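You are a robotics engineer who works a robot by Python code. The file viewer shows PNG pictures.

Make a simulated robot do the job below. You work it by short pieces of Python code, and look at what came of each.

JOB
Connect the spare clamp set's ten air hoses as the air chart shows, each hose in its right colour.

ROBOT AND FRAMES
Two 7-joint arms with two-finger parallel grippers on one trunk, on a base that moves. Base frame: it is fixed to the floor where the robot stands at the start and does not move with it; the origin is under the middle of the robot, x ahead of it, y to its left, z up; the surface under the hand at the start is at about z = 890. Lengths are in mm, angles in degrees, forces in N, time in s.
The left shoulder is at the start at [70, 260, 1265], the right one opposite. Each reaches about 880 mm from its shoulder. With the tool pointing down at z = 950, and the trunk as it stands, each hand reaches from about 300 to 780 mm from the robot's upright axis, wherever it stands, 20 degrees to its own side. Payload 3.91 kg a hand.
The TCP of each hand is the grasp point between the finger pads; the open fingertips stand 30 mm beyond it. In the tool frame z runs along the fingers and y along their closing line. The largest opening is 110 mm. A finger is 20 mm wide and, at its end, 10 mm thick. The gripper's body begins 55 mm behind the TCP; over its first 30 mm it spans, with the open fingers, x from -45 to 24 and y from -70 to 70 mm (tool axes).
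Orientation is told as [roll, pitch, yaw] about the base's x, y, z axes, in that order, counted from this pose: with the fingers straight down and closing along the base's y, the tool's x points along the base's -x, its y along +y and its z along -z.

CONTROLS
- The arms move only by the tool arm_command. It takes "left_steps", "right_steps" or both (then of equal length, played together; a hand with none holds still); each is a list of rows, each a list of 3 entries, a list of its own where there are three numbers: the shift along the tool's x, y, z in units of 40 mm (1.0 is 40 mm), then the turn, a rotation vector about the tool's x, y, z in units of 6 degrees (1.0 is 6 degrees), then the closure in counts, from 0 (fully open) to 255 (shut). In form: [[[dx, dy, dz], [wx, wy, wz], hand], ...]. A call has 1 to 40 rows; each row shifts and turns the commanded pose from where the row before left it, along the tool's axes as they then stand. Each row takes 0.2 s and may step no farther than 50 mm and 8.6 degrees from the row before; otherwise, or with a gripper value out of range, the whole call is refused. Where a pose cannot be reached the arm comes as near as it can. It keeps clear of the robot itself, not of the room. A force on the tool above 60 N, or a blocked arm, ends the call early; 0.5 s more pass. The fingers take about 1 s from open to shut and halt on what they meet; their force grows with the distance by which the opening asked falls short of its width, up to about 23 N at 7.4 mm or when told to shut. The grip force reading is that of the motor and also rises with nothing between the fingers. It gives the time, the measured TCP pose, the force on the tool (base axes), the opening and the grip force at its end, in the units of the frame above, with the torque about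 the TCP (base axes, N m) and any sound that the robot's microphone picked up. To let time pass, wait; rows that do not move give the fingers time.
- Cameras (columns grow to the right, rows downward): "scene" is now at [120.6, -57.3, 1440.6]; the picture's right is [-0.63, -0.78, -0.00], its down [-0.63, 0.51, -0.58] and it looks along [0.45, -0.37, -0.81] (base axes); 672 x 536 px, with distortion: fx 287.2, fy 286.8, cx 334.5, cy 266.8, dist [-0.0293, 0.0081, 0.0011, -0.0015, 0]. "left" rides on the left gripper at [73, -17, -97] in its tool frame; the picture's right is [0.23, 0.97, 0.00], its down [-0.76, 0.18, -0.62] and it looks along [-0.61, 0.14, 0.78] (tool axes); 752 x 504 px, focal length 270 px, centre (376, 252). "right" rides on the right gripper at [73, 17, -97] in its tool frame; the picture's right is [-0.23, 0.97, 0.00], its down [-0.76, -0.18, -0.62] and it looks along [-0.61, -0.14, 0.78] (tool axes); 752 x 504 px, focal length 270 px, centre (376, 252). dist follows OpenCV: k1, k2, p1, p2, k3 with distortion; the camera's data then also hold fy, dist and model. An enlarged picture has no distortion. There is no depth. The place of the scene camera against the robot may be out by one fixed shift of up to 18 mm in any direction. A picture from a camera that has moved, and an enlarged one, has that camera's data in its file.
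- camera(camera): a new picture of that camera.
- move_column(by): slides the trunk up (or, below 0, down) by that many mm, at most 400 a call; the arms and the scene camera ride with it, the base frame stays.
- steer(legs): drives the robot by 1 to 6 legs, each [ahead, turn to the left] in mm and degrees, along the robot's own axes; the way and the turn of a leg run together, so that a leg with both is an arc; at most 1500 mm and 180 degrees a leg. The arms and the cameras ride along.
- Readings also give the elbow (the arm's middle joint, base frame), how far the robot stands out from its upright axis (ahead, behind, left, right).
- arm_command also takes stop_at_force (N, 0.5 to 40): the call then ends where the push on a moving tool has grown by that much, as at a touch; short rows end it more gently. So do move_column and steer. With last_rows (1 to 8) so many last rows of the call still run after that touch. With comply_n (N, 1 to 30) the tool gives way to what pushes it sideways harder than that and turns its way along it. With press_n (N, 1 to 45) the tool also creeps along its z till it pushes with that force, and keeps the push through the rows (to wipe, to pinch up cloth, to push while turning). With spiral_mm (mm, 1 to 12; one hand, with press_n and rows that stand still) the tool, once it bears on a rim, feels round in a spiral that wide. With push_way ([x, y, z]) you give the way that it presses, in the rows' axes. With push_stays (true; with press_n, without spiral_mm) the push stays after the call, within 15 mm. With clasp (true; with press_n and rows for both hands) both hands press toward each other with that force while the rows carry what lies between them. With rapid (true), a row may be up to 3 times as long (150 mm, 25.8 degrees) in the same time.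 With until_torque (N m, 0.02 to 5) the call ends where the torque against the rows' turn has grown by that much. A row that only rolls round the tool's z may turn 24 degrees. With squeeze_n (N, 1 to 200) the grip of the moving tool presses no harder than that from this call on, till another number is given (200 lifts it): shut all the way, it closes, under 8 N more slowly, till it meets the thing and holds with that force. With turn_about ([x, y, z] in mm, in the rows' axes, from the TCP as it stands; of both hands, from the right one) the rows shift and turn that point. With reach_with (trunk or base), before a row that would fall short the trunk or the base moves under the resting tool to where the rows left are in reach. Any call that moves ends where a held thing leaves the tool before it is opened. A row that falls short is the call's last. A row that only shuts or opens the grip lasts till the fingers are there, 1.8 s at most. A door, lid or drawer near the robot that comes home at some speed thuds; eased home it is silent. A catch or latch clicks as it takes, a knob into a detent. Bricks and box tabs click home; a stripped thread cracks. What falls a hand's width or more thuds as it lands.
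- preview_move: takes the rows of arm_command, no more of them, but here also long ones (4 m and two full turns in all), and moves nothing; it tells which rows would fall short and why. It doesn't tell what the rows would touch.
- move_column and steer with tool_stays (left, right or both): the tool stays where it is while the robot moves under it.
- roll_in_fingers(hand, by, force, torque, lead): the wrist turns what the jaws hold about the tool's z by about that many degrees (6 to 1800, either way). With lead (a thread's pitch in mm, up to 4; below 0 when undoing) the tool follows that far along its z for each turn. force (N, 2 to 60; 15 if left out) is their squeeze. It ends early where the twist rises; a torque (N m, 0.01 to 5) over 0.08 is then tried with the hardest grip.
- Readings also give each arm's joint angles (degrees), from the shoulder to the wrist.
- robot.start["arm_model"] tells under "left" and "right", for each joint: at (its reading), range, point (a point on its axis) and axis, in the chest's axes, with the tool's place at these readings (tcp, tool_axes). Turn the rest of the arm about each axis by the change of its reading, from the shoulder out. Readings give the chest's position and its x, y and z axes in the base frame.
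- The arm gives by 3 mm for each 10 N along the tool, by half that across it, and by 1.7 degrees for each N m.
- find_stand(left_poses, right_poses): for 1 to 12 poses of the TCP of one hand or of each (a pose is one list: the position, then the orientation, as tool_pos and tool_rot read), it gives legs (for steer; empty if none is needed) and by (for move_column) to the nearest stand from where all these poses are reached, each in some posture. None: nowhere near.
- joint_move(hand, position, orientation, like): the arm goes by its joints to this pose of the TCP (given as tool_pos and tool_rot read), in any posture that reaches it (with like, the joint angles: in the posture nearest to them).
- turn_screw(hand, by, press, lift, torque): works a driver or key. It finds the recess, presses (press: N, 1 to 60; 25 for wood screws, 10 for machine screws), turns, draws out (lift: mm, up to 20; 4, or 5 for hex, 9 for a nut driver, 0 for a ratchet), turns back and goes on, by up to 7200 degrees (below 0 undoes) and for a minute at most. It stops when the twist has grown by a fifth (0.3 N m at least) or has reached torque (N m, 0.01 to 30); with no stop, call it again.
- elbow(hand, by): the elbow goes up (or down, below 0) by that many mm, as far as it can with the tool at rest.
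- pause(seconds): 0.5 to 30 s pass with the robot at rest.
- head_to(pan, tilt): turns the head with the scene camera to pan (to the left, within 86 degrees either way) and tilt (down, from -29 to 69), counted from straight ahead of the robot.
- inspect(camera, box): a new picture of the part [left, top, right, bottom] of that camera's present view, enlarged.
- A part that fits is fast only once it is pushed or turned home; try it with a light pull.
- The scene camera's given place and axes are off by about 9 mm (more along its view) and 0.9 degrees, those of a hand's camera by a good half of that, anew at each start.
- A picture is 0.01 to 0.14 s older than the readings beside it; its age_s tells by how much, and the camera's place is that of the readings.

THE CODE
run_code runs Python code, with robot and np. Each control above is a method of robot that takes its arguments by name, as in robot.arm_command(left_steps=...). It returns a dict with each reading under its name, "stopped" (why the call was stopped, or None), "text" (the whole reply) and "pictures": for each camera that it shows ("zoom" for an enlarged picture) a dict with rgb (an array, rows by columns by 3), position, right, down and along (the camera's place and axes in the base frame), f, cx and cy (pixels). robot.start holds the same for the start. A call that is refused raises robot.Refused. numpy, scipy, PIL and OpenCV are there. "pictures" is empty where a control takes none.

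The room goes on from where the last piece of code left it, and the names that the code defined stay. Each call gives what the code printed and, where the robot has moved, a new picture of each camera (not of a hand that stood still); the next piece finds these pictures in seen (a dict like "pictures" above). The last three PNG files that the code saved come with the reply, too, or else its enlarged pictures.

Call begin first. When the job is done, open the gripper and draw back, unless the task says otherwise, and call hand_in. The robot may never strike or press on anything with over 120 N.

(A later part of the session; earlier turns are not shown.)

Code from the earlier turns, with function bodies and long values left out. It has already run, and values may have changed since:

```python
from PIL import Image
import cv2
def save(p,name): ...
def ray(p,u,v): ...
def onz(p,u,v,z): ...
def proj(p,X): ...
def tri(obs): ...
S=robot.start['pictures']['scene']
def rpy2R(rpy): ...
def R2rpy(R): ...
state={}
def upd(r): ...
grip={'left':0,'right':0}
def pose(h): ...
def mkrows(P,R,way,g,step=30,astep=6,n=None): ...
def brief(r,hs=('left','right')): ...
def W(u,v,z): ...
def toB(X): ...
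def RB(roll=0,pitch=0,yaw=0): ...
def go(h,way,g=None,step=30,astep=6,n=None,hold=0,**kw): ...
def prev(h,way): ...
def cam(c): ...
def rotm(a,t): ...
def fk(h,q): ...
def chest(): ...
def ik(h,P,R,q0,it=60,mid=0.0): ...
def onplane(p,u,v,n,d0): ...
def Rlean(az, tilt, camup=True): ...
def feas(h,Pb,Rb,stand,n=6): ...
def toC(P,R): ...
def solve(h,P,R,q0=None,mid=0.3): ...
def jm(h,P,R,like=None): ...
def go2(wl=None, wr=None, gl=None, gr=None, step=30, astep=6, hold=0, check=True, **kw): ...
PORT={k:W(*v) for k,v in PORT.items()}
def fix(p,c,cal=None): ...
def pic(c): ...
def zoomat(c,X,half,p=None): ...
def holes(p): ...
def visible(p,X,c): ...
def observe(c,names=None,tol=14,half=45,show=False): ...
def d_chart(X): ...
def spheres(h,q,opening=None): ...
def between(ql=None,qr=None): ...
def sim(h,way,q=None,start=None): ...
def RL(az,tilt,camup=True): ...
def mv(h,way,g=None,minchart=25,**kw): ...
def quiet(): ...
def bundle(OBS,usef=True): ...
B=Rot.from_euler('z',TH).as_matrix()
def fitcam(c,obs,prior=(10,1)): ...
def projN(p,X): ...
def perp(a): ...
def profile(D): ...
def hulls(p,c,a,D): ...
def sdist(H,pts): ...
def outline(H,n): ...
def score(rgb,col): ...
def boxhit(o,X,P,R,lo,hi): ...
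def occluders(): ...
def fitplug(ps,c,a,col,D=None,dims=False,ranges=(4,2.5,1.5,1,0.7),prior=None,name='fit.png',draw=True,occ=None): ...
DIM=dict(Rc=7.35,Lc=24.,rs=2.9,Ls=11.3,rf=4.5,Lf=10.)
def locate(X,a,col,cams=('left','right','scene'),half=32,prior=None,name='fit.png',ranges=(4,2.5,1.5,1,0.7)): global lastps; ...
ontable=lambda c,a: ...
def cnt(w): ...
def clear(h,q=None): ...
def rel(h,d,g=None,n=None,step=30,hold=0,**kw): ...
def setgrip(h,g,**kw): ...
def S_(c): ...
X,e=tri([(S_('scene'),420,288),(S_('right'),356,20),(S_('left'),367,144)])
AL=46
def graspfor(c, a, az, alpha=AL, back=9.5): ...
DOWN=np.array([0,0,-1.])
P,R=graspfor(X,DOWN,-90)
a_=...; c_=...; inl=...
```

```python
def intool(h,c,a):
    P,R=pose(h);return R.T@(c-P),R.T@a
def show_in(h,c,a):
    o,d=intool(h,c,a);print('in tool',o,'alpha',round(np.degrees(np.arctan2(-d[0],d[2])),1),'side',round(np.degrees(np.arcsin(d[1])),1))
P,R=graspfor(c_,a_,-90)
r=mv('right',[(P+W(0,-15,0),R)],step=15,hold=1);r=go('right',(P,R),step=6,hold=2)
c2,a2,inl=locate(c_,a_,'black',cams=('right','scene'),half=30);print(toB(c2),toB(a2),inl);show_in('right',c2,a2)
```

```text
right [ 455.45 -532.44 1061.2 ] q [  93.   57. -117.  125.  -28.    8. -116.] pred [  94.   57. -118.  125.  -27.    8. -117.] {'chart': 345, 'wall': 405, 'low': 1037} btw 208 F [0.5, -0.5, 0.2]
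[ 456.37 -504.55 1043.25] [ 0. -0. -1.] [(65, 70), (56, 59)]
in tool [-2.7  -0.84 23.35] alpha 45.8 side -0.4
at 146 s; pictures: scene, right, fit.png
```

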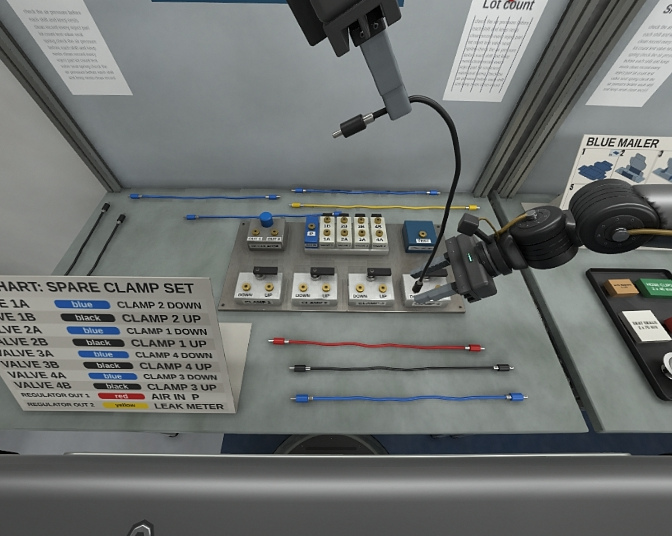

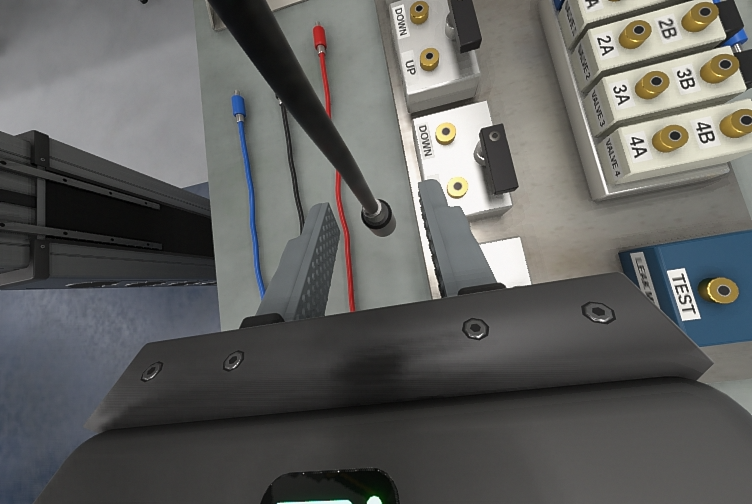

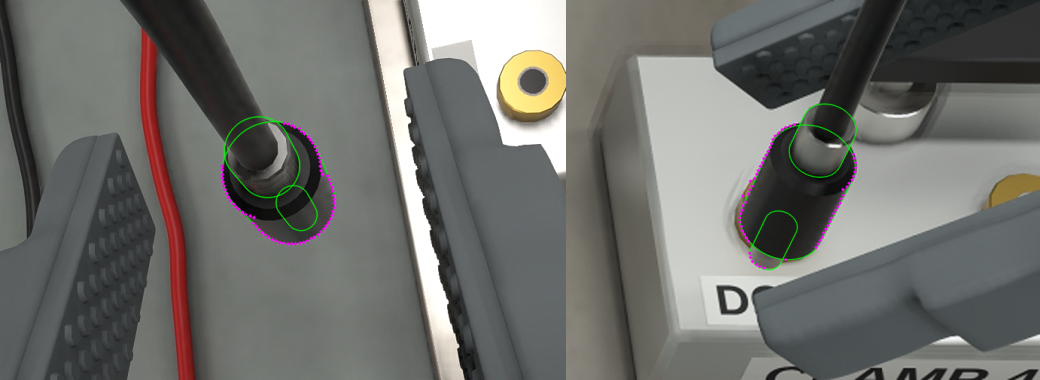

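```python
def closeon(h,w0=None,w1=12,n=10):
    w0=state[h+'_gripper_width'] if w0 is None else w0
    rows=[[[0,0,0],[0,0,0],cnt(w)] for w in np.linspace(w0,w1,n+1)[1:]]+[[[0,0,0],[0,0,0],255]]*3
    grip[h]=255;r=upd(robot.arm_command(**{h+'_steps':rows}));print(h,'w',r[h+'_gripper_width'],'gf',r[h+'_gripper_force']);return r
closeon('right')
def inplane(h,wt=2):
    P,R=pose(h);return lambda c,a:np.array([(c-P)@R[:,1]*wt,a@R[:,1]*60])
c2,a2,inl=locate(c2,a2,'black',cams=('right','scene'),half=25,prior=inplane('right'),ranges=(2,1.2,0.8,0.6));print(toB(c2),toB(a2),inl);show_in('right',c2,a2)
```

```text
right w 13.6 gf 23.3
[ 455.6  -504.44 1040.48] [ 0.01 -0.05 -1.  ] [(21, 21), (5, 11)]
in tool [-4.29 -0.98 26.72] alpha 48.2 side 0.0
at 149 s; pictures: scene, right, fit.png
```

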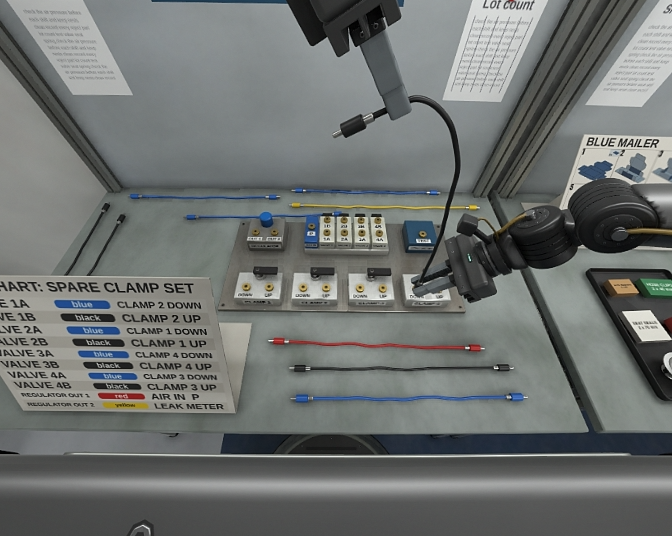

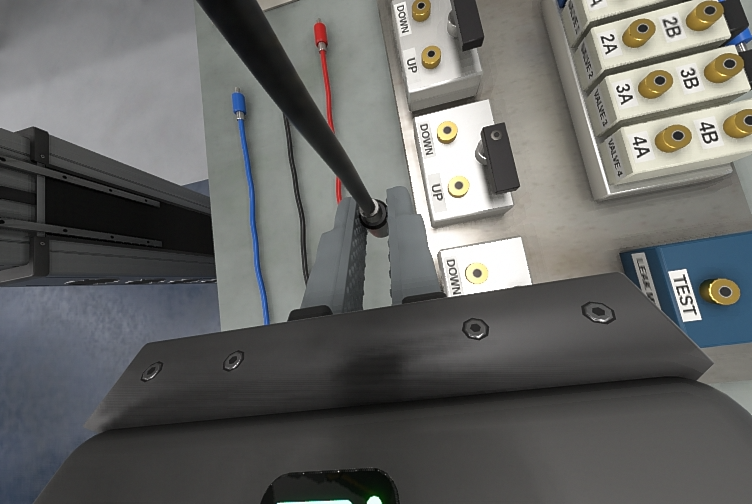

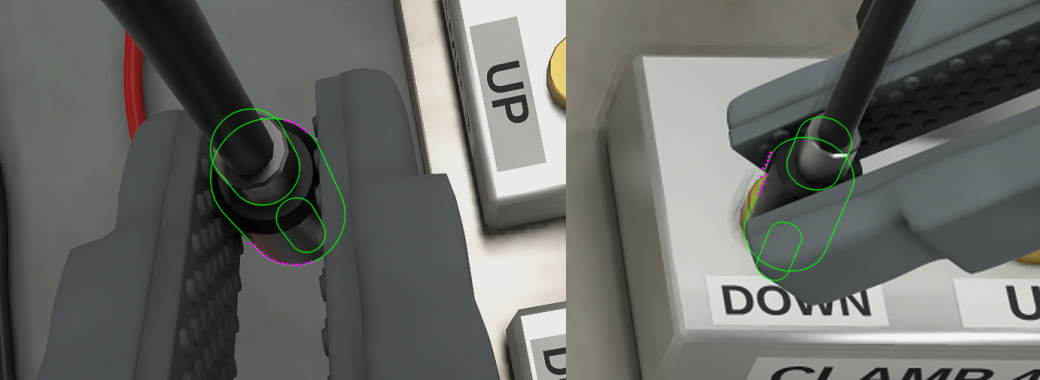

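```python
HELD={'right':(np.array([-2.7,0,23.35]),45.8)}
def held(h):
    P,R=pose(h);o,al=HELD[h];t=np.radians(al);return P+R@o,R@np.array([-np.sin(t),0,np.cos(t)])
def posefor(h,c,az,a=DOWN):
    o,al=HELD[h];_,R=graspfor(c,a,az,al);return c-R@o,R
def over(h,port,gap,az): return posefor(h,PORT[port]+[0,0,12+DIM['Ls']+gap],az)
def mv2(wl,wr,**kw):
    if isinstance(wl,tuple): wl=[wl]
    if isinstance(wr,tuple): wr=[wr]
    a=sim('left',wl);b=sim('right',wr)
    if a[2]['chart']<25 or min(a[2]['wall'],b[2]['wall'])<10 or between(a[0],b[0])<10:print('NOT MOVED',a,b,between(a[0],b[0]));return None
    r=go2(wl,wr,**kw)
    if r:
        for h in('left','right'):print(h,toB(pose(h)[0]),'q',np.round(r[h+'_joint angles']),clear(h),'F',r[h+'_wrist_force'],'w',r[h+'_gripper_width'])
        print('btw',between())
    return r
r=mv2([(W(490,-370,1300),RL(95,50)),(W(600,-330,1230),RL(110,60))],[posefor('right',W(480,-500,1060),-90),over('right','4B',40,-90)],step=15,astep=4,hold=2)
```

```text
left [ 599.53 -330.22 1229.3 ] q [ 94.  35. -92. 111. -30.  -3. -84.] {'chart': 138, 'wall': 283, 'low': 1208} F [-0.5, 0.1, 0.1] w 5.1
right [ 725.18 -479.21 1031.9 ] q [  87.   21. -117.   54.  -27.   46. -123.] {'chart': 397, 'wall': 136, 'low': 1007} F [0.6, -0.8, -1.0] w 13.6
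btw 175
at 155 s; pictures: scene, right, left
```

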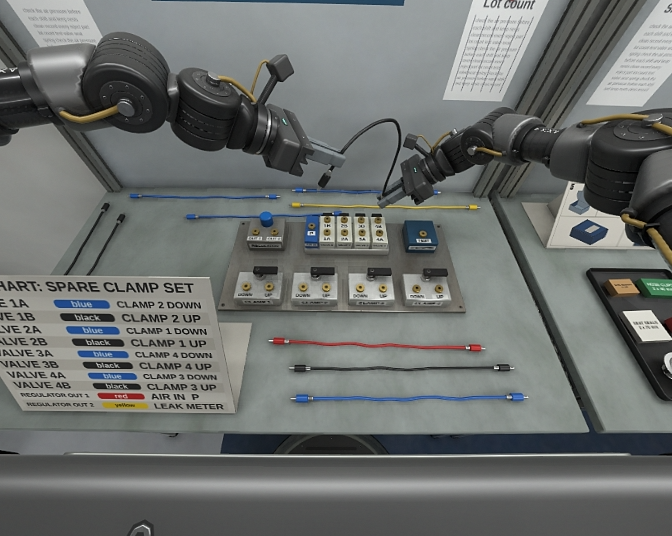

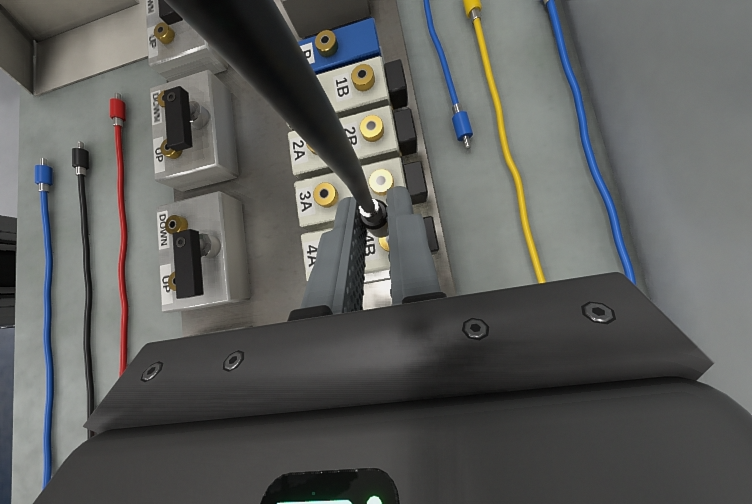

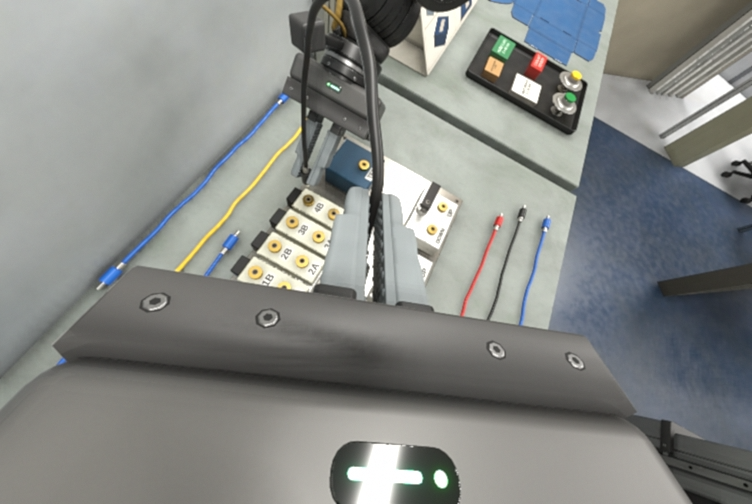

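```python
def mark(p,pts,cols=((255,0,0),(0,255,0),(0,255,255),(255,255,0))):
    im=p['rgb'].copy()
    for X,col in zip(pts,cols):
        u,v=proj(p,X);cv2.drawMarker(im,(int(round(u)),int(round(v))),col,cv2.MARKER_CROSS,14,1)
    return im
def drawplug(im,p,c,a):
    for H in hulls(p,c,a,DIM).values():cv2.polylines(im,[np.round(H*8).astype(np.int32)],True,(0,255,0),1,cv2.LINE_AA,3)
    return im
def row(ims,name,H=400):
    Image.fromarray(np.hstack([cv2.resize(im,(int(im.shape[1]*H/im.shape[0]),H),interpolation=cv2.INTER_AREA) for im in ims])).save(name)
def viewport(h,port,cams=('left','right','scene'),half=25,name='v.png'):
    c,a=held(h);ims=[];global lastps;lastps=[]
    for cm in cams:
        p=pic(cm)
        if not visible(p,PORT[port],cm):continue
        z=zoomat(cm,PORT[port]+[0,0,12],half,p);lastps.append(z);ims.append(drawplug(mark(z,[PORT[port]]),z,c,a))
    row(ims,name);print('tip-port',toB(c+a*(12+DIM['Ls'])-PORT[port]),'axis',toB(a))
r=go('right',over('right','4B',6,-90),step=8,hold=2)
viewport('right','4B')
```

```text
tip-port [-0.36 -0.03  5.63] axis [ 0.  0. -1.]
at 156 s; pictures: scene, right, v.png
```

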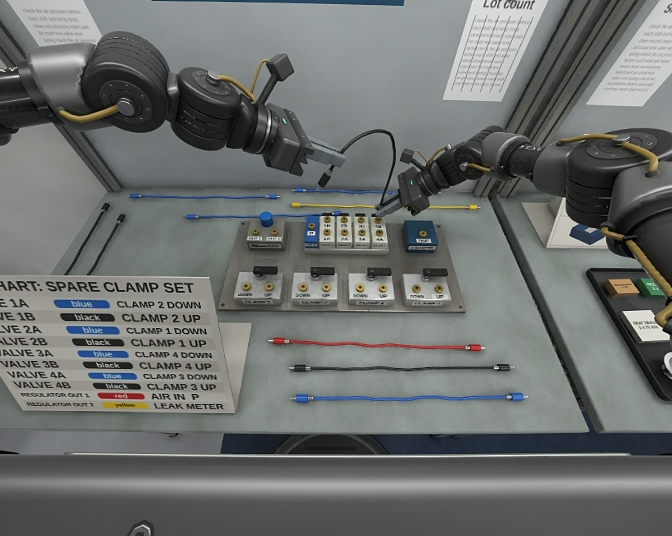

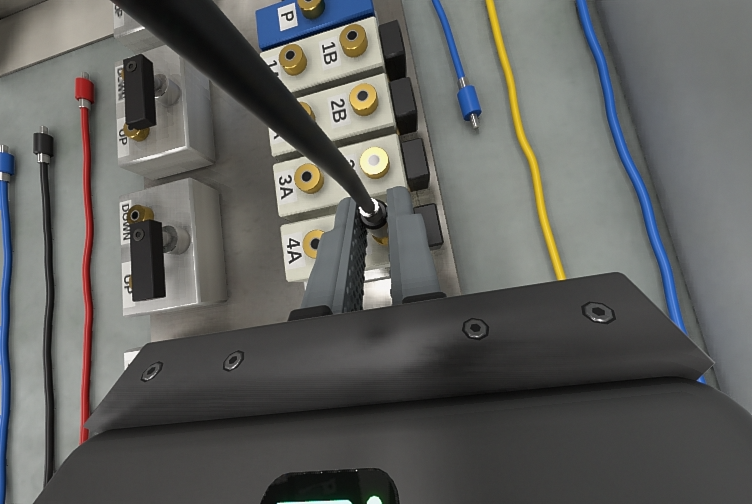

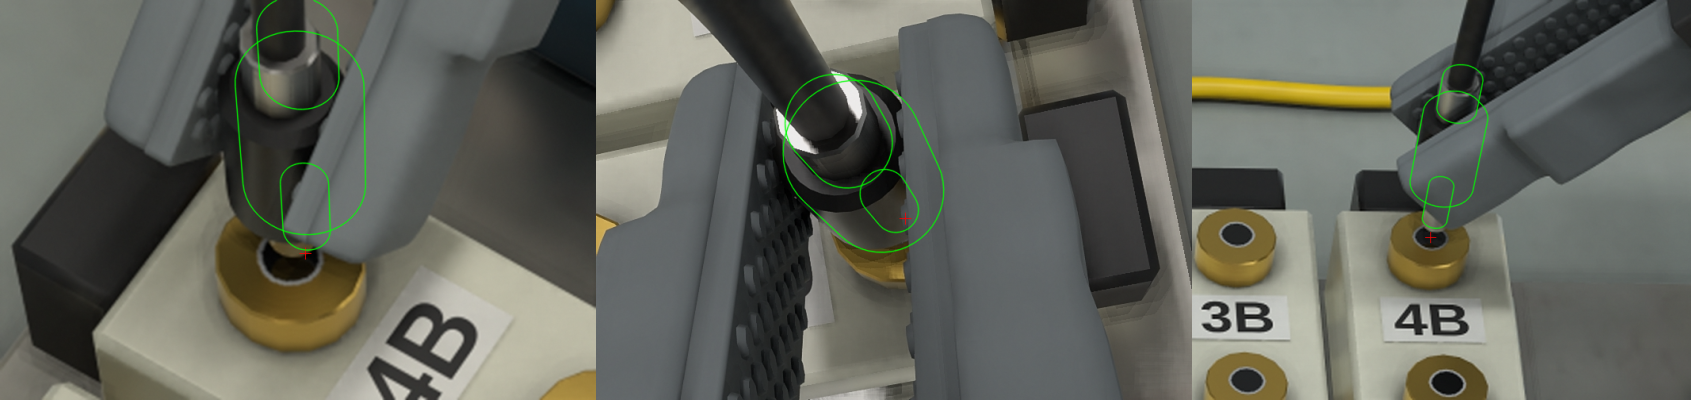

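```python
def tipgap(h,port):
    c,a=held(h);return toB(c+a*(12+DIM['Ls'])-PORT[port])
def extra(r):
    return [l for l in r['text'].split('\n') if not l.startswith(('left_','right_','time','trunk','robot x','stands','chest','head'))]
def push(h,port,d,f,step=1.0):
    r=rel(h,[0,0,-d],step=step,stop_at_force=f,hold=0)
    print('gap',tipgap(h,port),'F',toB(r[h+'_wrist_force']),'T',r[h+'_ft_torque'],'w',r[h+'_gripper_width'],extra(r));return r
r=push('right','4B',8,5)
if not r['stopped']: r=push('right','4B',4,5)
if not r['stopped']: r=push('right','4B',4,5)
viewport('right','4B')
```

```text
gap [ 0.99  1.73 -1.12] F [ 1.56 -0.14  1.8 ] T [0.01, -0.09, -0.03] w 13.6 ["right joints allow a turn about the tool's z of: [330.0, -80.0]"]
gap [ 1.49  0.68 -3.79] F [ 2.86 -0.17  4.2 ] T [0.05, -0.11, -0.02] w 13.6 ["right joints allow a turn about the tool's z of: [330.0, -80.0]"]
gap [ 0.65  0.28 -5.24] F [1.49 0.58 8.5 ] T [0.14, -0.16, -0.04] w 13.6 ["right joints allow a turn about the tool's z of: [330.0, -80.0]"]
tip-port [ 0.65  0.28 -5.24] axis [ 0.01  0.01 -1.  ]
at 160 s; pictures: scene, right, v.png
```

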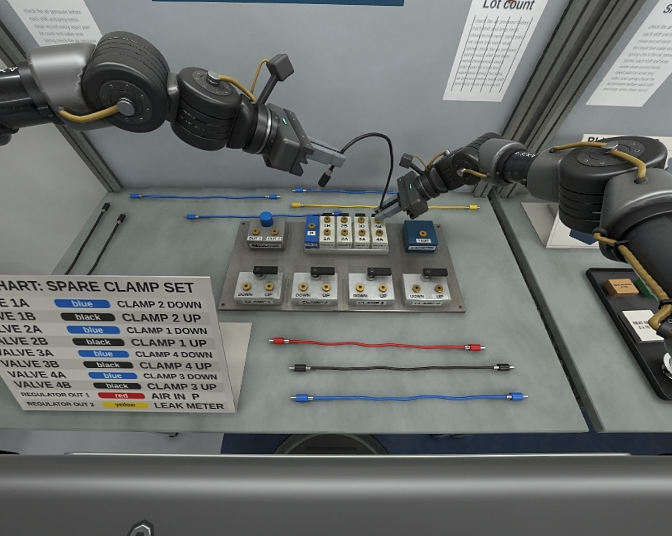

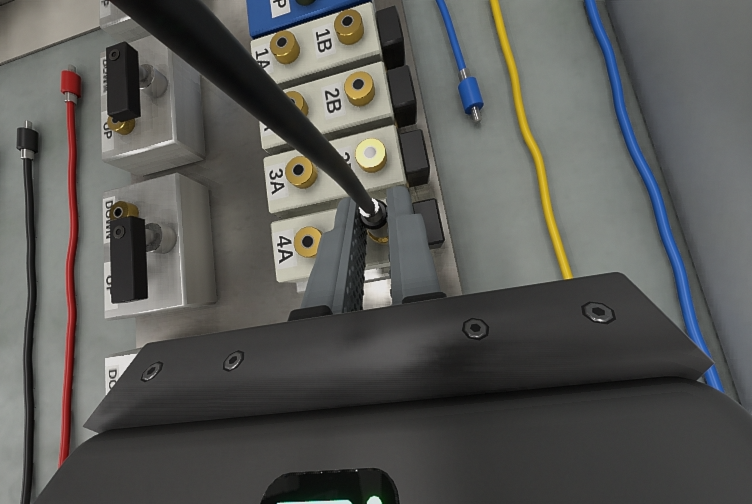

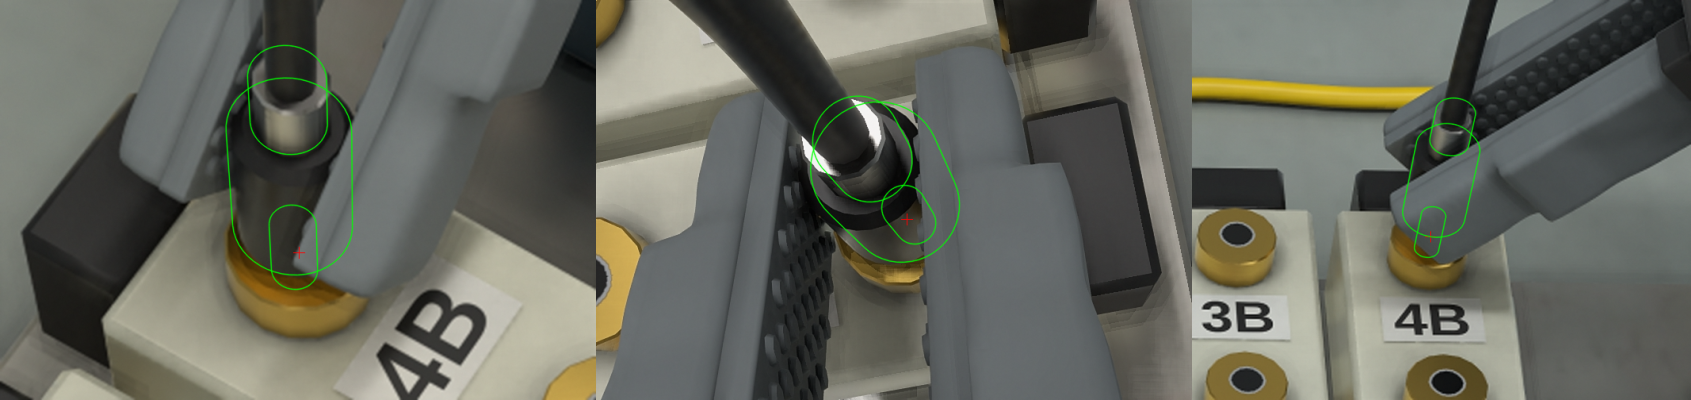

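```python
for i in range(5):
    r=push('right','4B',2.5,8,step=0.8)
    if 'click' in r['text'] or r['right_wrist_force'][2]>22 or tipgap('right','4B')[2]<-12.5: break
viewport('right','4B')
```

```text
gap [ 0.79  1.21 -6.36] F [ 0.99  0.49 12.8 ] T [0.2, -0.06, -0.03] w 13.6 ["right joints allow a turn about the tool's z of: [330.0, -80.0]"]
gap [ 0.58 -0.04 -9.76] F [-0.24 -0.2   9.7 ] T [0.11, -0.07, 0.0] w 13.6 ["right joints allow a turn about the tool's z of: [330.0, -80.0]", 'heard: snap']
gap [ 0.54 -0.04 -9.78] F [-0.49  0.99 14.3 ] T [0.31, -0.03, 0.01] w 13.6 ["right joints allow a turn about the tool's z of: [330.0, -80.0]"]
gap [ 0.6   0.07 -9.83] F [ 1.57 -0.46 18.3 ] T [0.26, -0.05, -0.02] w 13.6 ["right joints allow a turn about the tool's z of: [330.0, -80.0]"]
gap [ 0.65  0.01 -9.9 ] F [ 1.82  0.28 22.9 ] T [0.31, -0.08, 0.02] w 13.6 ["right joints allow a turn about the tool's z of: [330.0, -80.0]"]
tip-port [ 0.65  0.01 -9.9 ] axis [ 0.01  0.02 -1.  ]
at 166 s; pictures: scene, right, v.png
```

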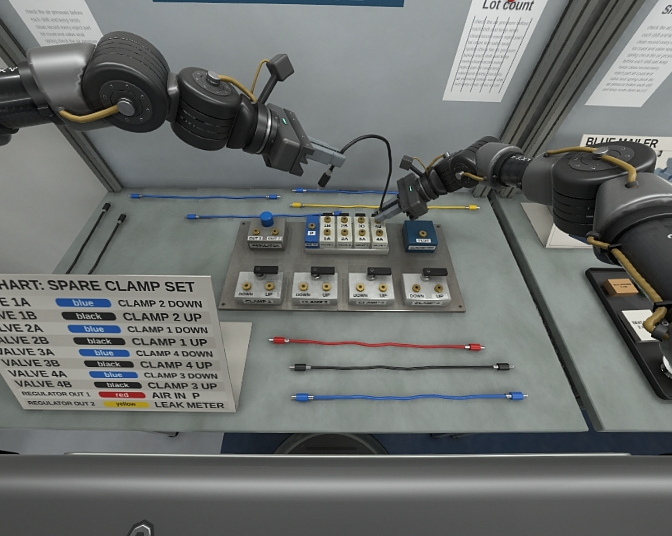

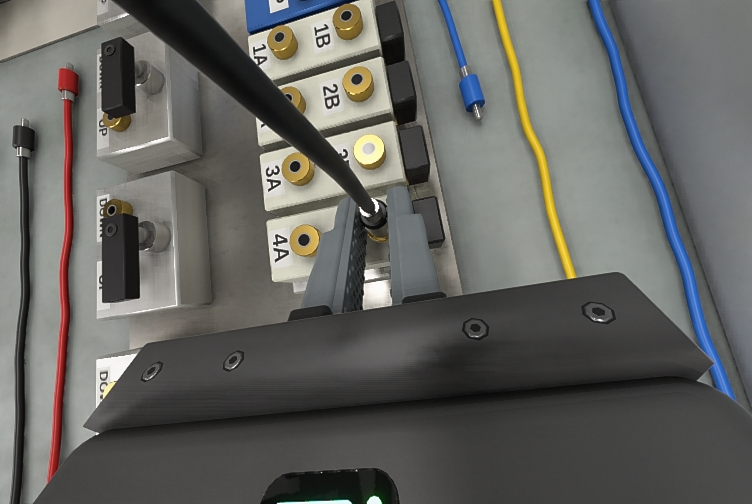

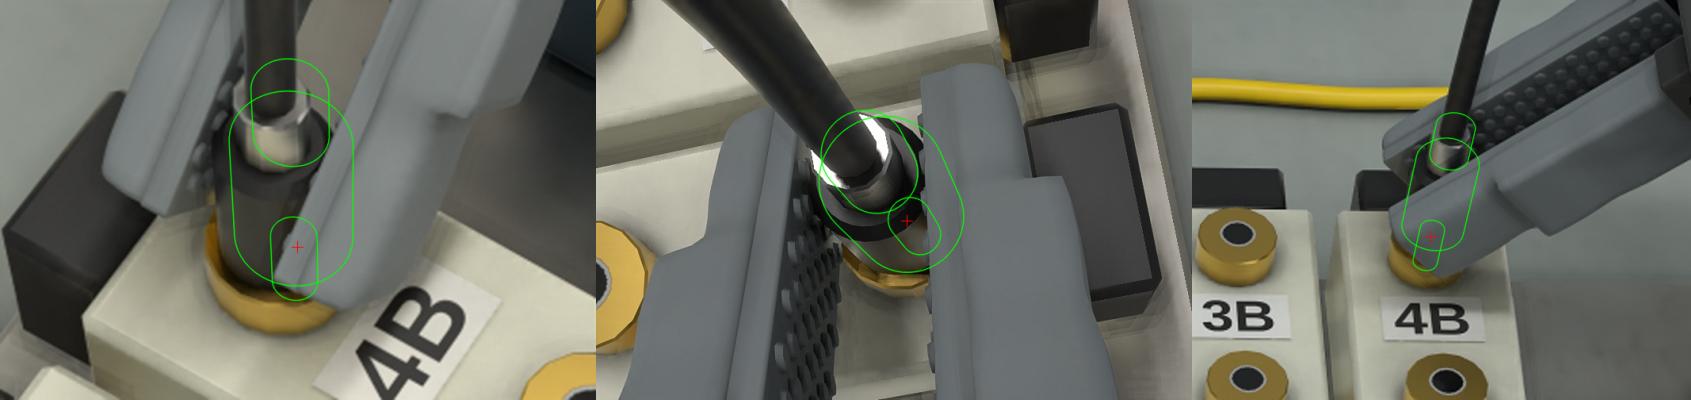

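```python
def meanF(h,t=0.8):
    r=upd(robot.pause(seconds=t));return np.array(r[h+'_mean force'])
def unload(h,target=0,k=0.5):
    for i in range(4):
        F=meanF(h);e=F-[0,0,target]
        if np.linalg.norm(e)<1.0:break
        r=rel(h,np.clip(e*[0.25,0.25,k],-14,14),step=1.5)
        if 'heard' in r['text']:print(extra(r)[1:])
    return F
print(unload('right'),tipgap('right','4B'))
print(unload('right',-4),tipgap('right','4B'))
print(unload('right'),tipgap('right','4B'))
```

```text
[-0.92 -0.12 -0.3 ] [ 0.58 -0.09 -9.74]
[ 1.32  1.12 -5.14] [ 0.58 -0.16 -9.77]
[-0.53  0.13  0.59] [ 0.55 -0.09 -9.74]
at 179 s; pictures: scene
```

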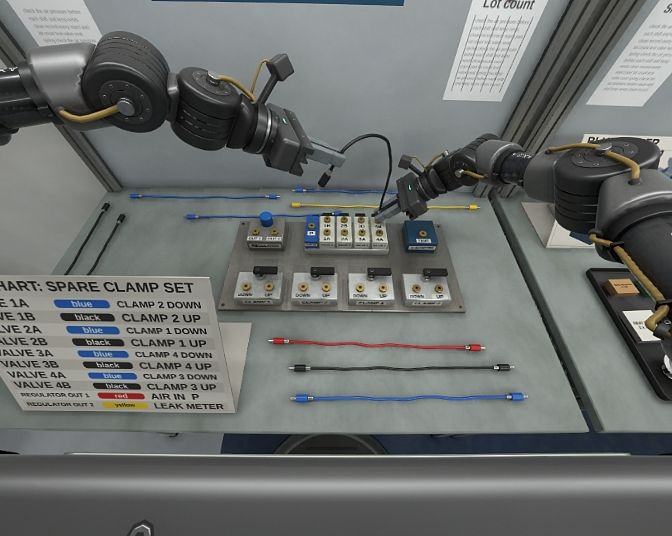

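```python
def letgo(h,w=27,back=45,up=10):
    rows=[[[0,0,0],[0,0,0],cnt(x)] for x in(14,17,21,w,w,w,w)]
    grip[h]=cnt(w);r=upd(robot.arm_command(**{h+'_steps':rows}))
    if 'heard' in r['text']:print(extra(r)[1:])
    P,R=pose(h);r=go(h,(P-R[:,2]*back+[0,0,up],R),step=8,stop_at_force=8);print(h,'w',r[h+'_gripper_width'],extra(r)[1:]);return r
letgo('right')
save(zoomat('left',PORT['4B']+[0,0,12],30),'a.png')
r=mv('right',[(W(600,-620,1180),RL(-90,58))],g=cnt(40))
r=mv('left',[(W(590,-400,1200),RL(92,78))],step=12,astep=4,hold=3)
```

```text
right w 27.5 []
right [ 601.64 -618.86 1179.3 ] q [ 101.   56. -112.   92.  -31.   49. -122.] pred [ 101.   57. -112.   92.  -31.   49. -121.] {'chart': 453, 'wall': 261, 'low': 1157} btw 239 F [-0.5, 0.3, -0.6]
left [ 590.16 -398.84 1200.6 ] q [  79.   28.  -90.   99.  -12.   15. -104.] pred [  80.   28.  -90.   98.  -11.   16. -104.] {'chart': 62, 'wall': 275, 'low': 1167} btw 164 F [-0.9, 0.0, 0.1]
at 188 s; pictures: scene, right, left, a.png
```

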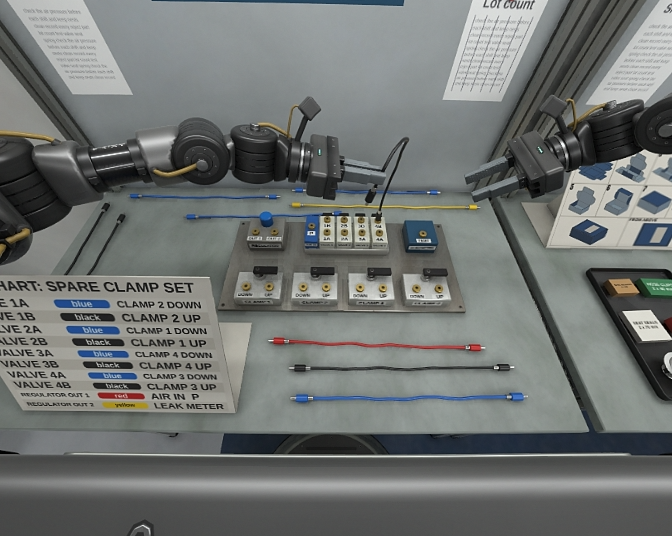

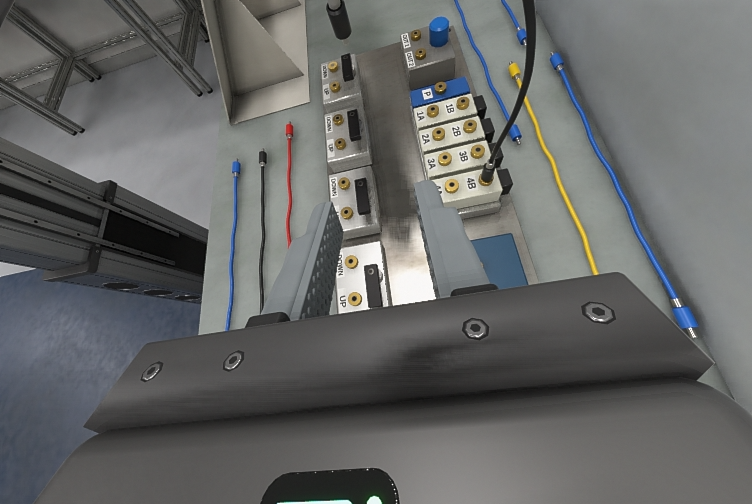

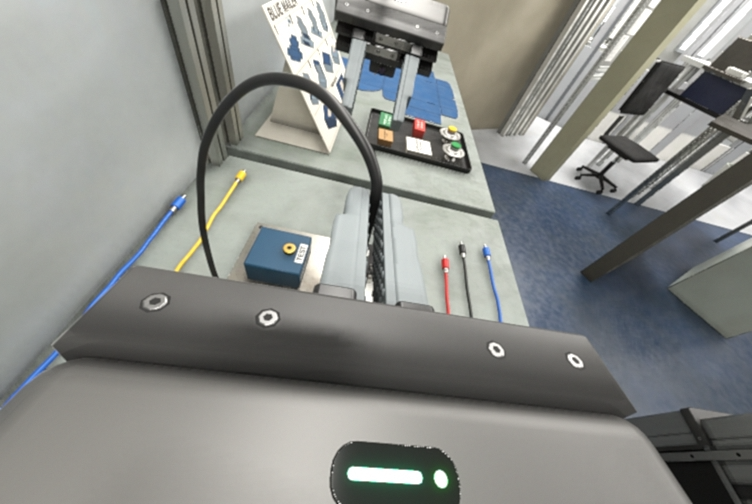

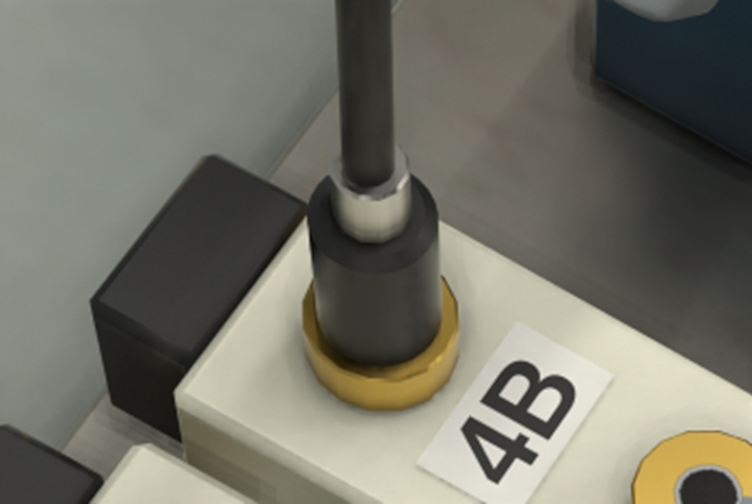

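```python
X,e=tri([(S_('scene'),371,196),(S_('right'),339,21)]);print(toB(X),e)
Pl,Rl=pose('left');a0=-Rl[:,0];print('in left tool',intool('left',X,a0))
P,R=graspfor(X,a0,-90)
r=mv('right',[(P+W(0,-55,10),R)],hold=2)
c_,a_,inl=locate(X,a0,'black',cams=('right','scene'),half=30);print(toB(c_),toB(a_),inl)
```

```text
[ 587.39 -411.56 1148.89] [0.2780044286986588, 0.2780044286987708]
in left tool (array([-48.08,   3.36,  22.81]), array([-1., -0., -0.]))
right [ 587.14 -485.06 1173.5 ] q [  96.   47. -105.  102.  -25.   30. -109.] pred [  96.   47. -105.  102.  -26.   31. -108.] {'chart': 321, 'wall': 274, 'low': 1152} btw 39 F [-0.6, 0.8, -0.4]
[ 588.69 -411.47 1148.63] [-0.03  0.26 -0.96] [(32, 66), (69, 69)]
at 190 s; pictures: scene, right, fit.png
```

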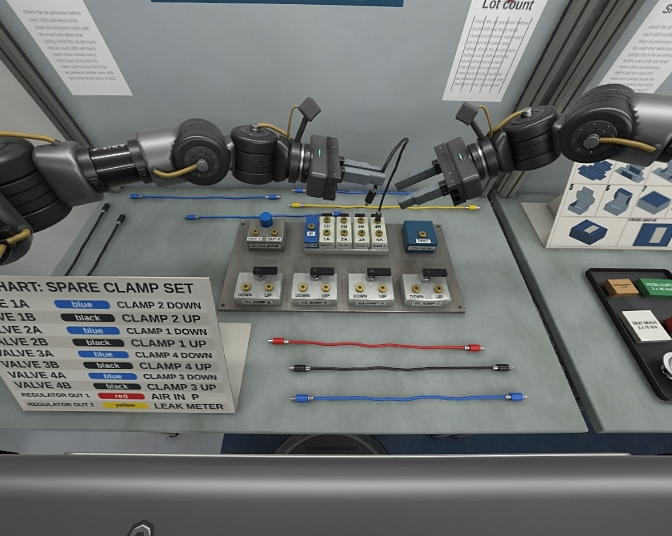

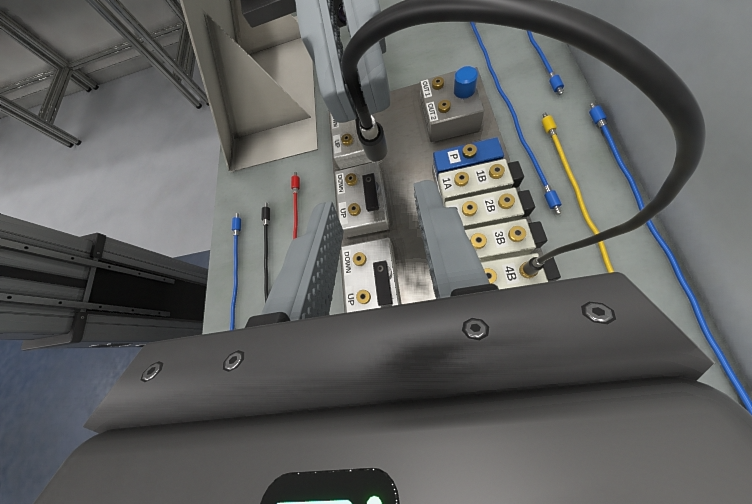

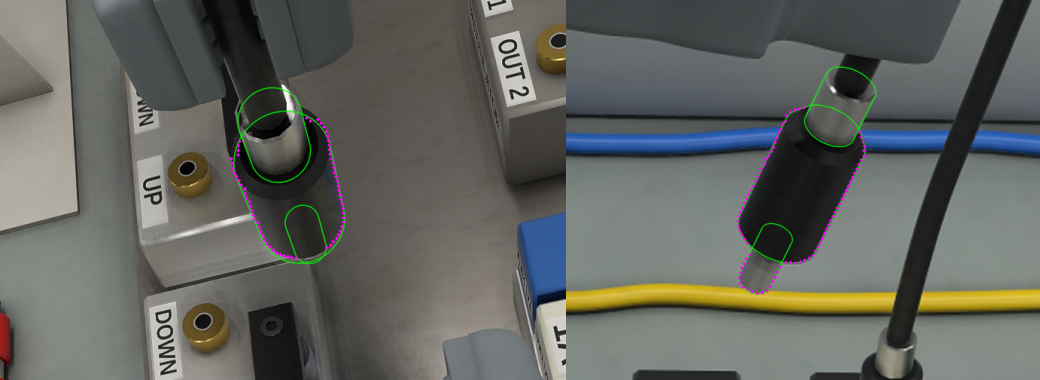

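```python
def approach(h,c,a,az,col,cams=None,off=18,alpha=None):
    alpha=alpha or AL
    P,R=graspfor(c,a,az,alpha);way=[(P-R[:,2]*off*0.7+R[:,0]*(-off*0.3),R),(P,R)]
    t=prev(h,way)
    if 'every row' not in t:print(t);return None,None
    go(h,way[0],step=15,astep=4,hold=1);go(h,way[1],step=5,hold=3)
    c2,a2,inl=locate(c,a,col,cams=cams or(h,'scene'),half=28,ranges=(3,2,1.2,0.8,0.6));print(toB(c2),toB(a2),inl);show_in(h,c2,a2);return c2,a2
c2,a2=approach('right',c_,a_,-90,'black')
```

```text
[ 587.76 -410.69 1149.38] [-0.06  0.27 -0.96] [(30, 51), (31, 34)]
in tool [-2.92 -0.42 22.5 ] alpha 45.2 side -1.6
at 192 s; pictures: scene, right, fit.png
```

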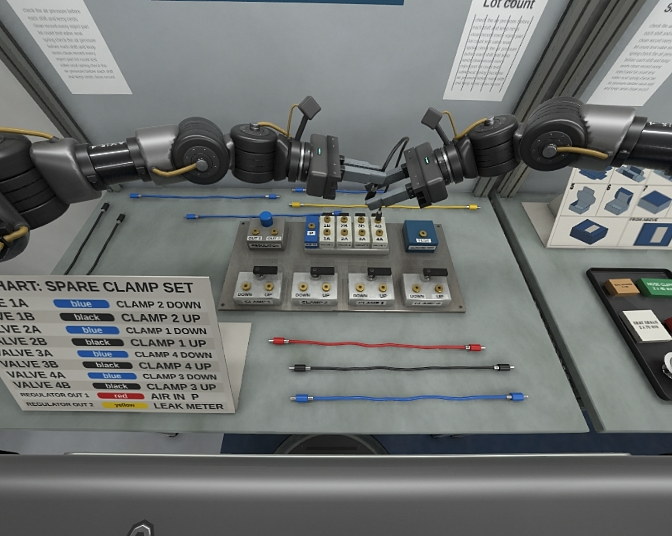

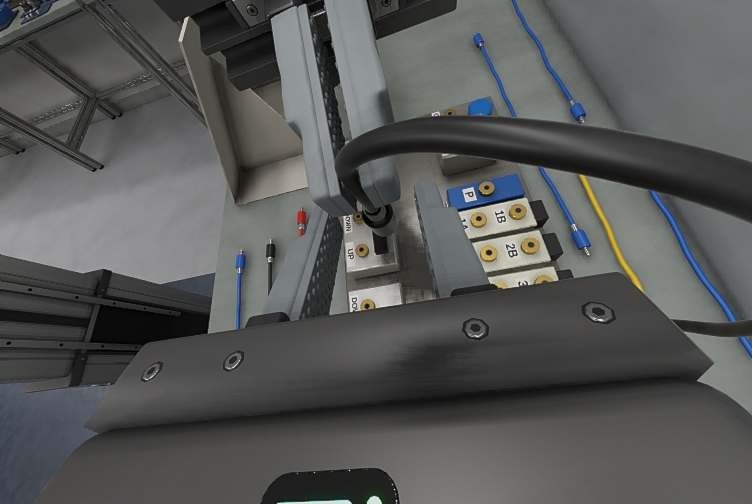

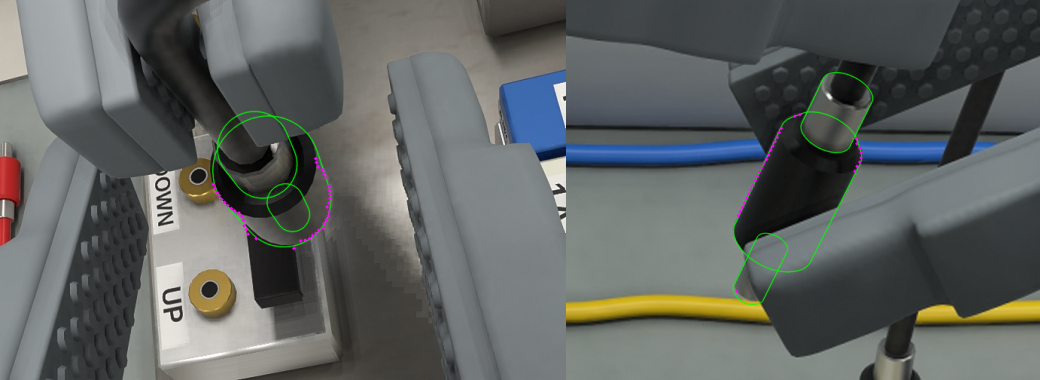

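```python
def sethold(h,c,a):
    o,d=intool(h,c,a);HELD[h]=(np.array([o[0],0,o[2]]),float(np.degrees(np.arctan2(-d[0],d[2]))));print('held',HELD[h])
sethold('right',c2,a2);closeon('right')
def release_hose(h,back=70,w=35):
    rows=[[[0,0,0],[0,0,0],cnt(x)] for x in(6,10,16,24,w,w,w,w)]
    grip[h]=cnt(w);upd(robot.arm_command(**{h+'_steps':rows}))
    P,R=pose(h);return go(h,(P-R[:,2]*back,R),step=12)
release_hose('left')
r=mv('left',[(W(600,-300,1130),RL(80,62))])
r=mv('right',[posefor('right',W(540,-455,1080),-90),over('right','C3U',25,-90)],step=12,astep=4,hold=2)
print(toB(tri([(pic('scene'),383,270),(S,428,207)])[0]))
```

```text
held (array([-2.92,  0.  , 22.5 ]), 45.22881320309661)
right w 13.3 gf 22.4
left [ 599.48 -298.79 1129.9 ] q [  87.   32. -101.   89.  -25.   37. -116.] pred [  87.   32. -102.   89.  -24.   36. -116.] {'chart': 103, 'wall': 244, 'low': 1110} btw 78 F [0.0, -0.5, 0.3]
right [ 520.93 -473.89  995.1 ] q [  84.   42. -116.  107.  -22.    9. -119.] pred [  84.   42. -116.  107.  -22.    9. -118.] {'chart': 294, 'wall': 340, 'low': 971} btw 149 F [-0.2, 0.8, -0.2]
[ 659.98 -486.11  828.79]
at 204 s; pictures: scene, right, left
```

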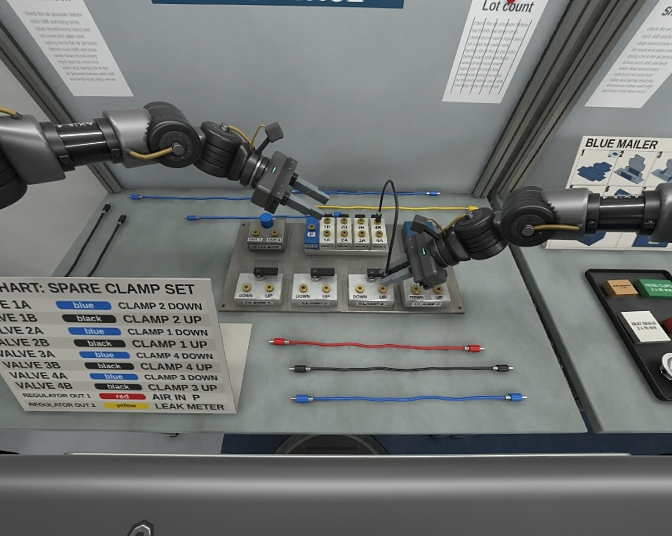

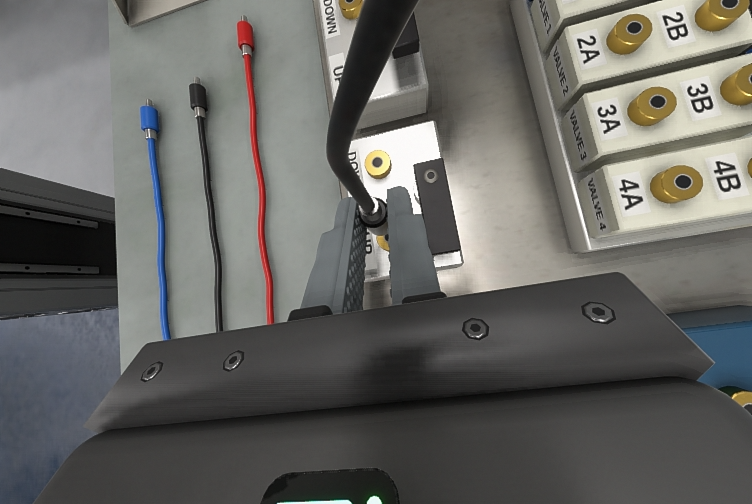

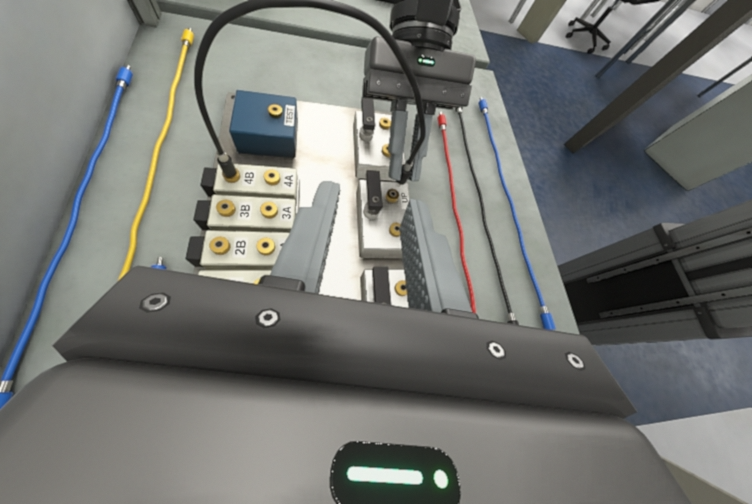

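```python
zr=zoomat('right',W(550,-450,950),45);zl=zoomat('left',W(550,-450,950),45);zs_=zoomat('scene',W(550,-450,950),45)
save(zr,'a.png');save(zl,'b.png');save(zs_,'c.png')
```

```text
at 204 s; pictures: a.png, b.png, c.png
```

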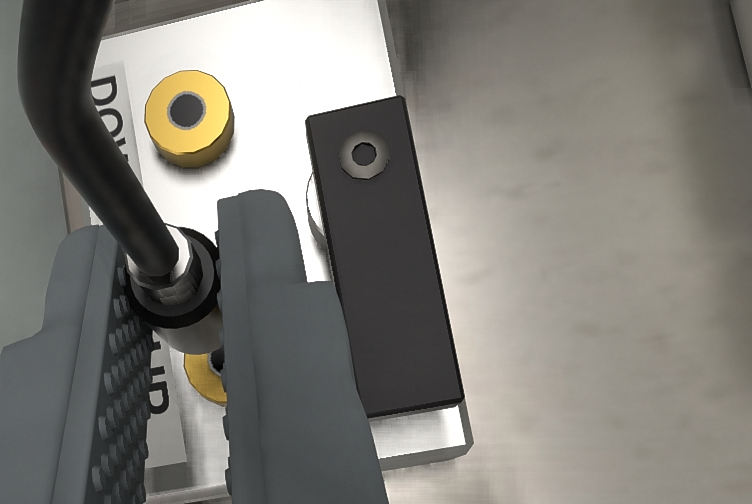

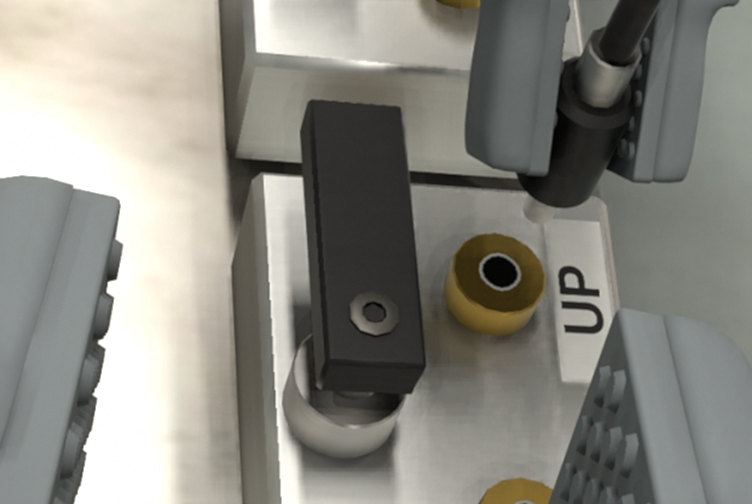

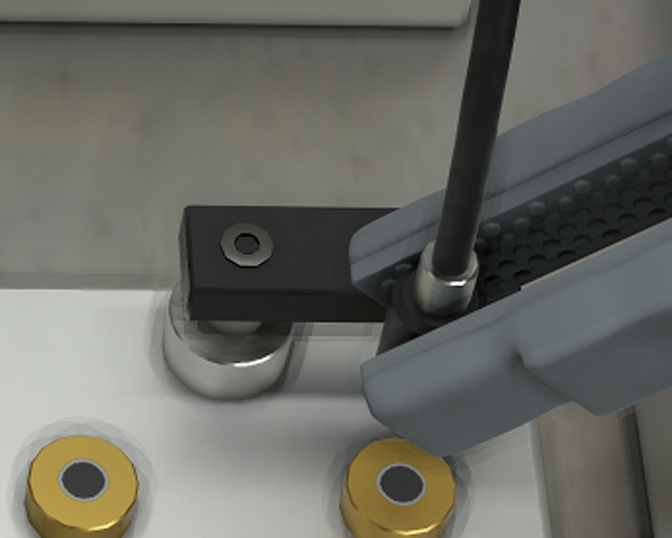

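```python
print('screw',[(toB(X),e) for X,e in[tri([(zr,364,154),(zl,374,312),(zs_,247,243)])]])
for n,o in dict(FL=[(zr,307,116),(zl,424,366),(zs_,189,290)],BL=[(zr,404,97),(zl,327,361),(zs_,186,207)],BR=[(zr,463,402),(zl,310,101)]).items():
    X,e=tri(o);print(n,toB(X),np.round(e,1))
X,e=tri([(zl,420,394),(zs_,190,320)]);print('FL bottom',toB(X),e)
# finger outer face, near finger: step corners seen by the right and scene cameras
Pr,Rr_=pose('right')
for n,o in dict(stepouter=[(zr,3,348),(zs_,535,372)],stepinner=[(zr,42,333),(zs_,521,347)],tipouter=[(zr,63,240),(zs_,372,415)]).items():
    X,e=tri(o);print(n,Rr_.T@(X-Pr),np.round(e,1))
for uv in[(296,225),(307,281),(334,283),(350,340),(386,500)]:print(uv,Rr_.T@(onplane(zr,*uv,Rr_[:,0],Rr_[:,0]@Pr+9)-Pr))
```

```text
screw [(array([ 551.9 , -433.94,  955.05]), [1.204172025569942, 0.9150424110129133, 0.5451110926176005])]
FL [ 543.38 -424.1   953.7 ] [1.1 0.9 0.2]
BL [ 560.54 -424.5   953.26] [1.  0.8 0.3]
BR [ 560.23 -479.74  952.04] [0.9 0.9]
FL bottom [ 543.14 -424.75  944.51] [0.6610308706159758, 0.6610308706159346]
stepouter [ 10.3  -23.58  -1.11] [0.7 0.7]
stepinner [ 10.44 -18.49   0.52] [0.6 0.6]
tipouter [  9.77 -19.01  28.17] [0.1 0.1]
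(296, 225) [ 9.   15.88 18.72]
(307, 281) [ 9.   15.93  3.61]
(334, 283) [ 9.   19.12  1.9 ]
(350, 340) [  9.    19.4  -10.62]
(386, 500) [  9.    19.21 -36.08]
at 204 s; pictures: none, as the robot has not moved
```

```python
r=go('right',over('right','C3U',4,-92),step=8,hold=2)
viewport('right','C3U')
```

```text
tip-port [-0.43 -0.72  7.  ] axis [ 0.  0. -1.]
at 205 s; pictures: scene, right, v.png
```

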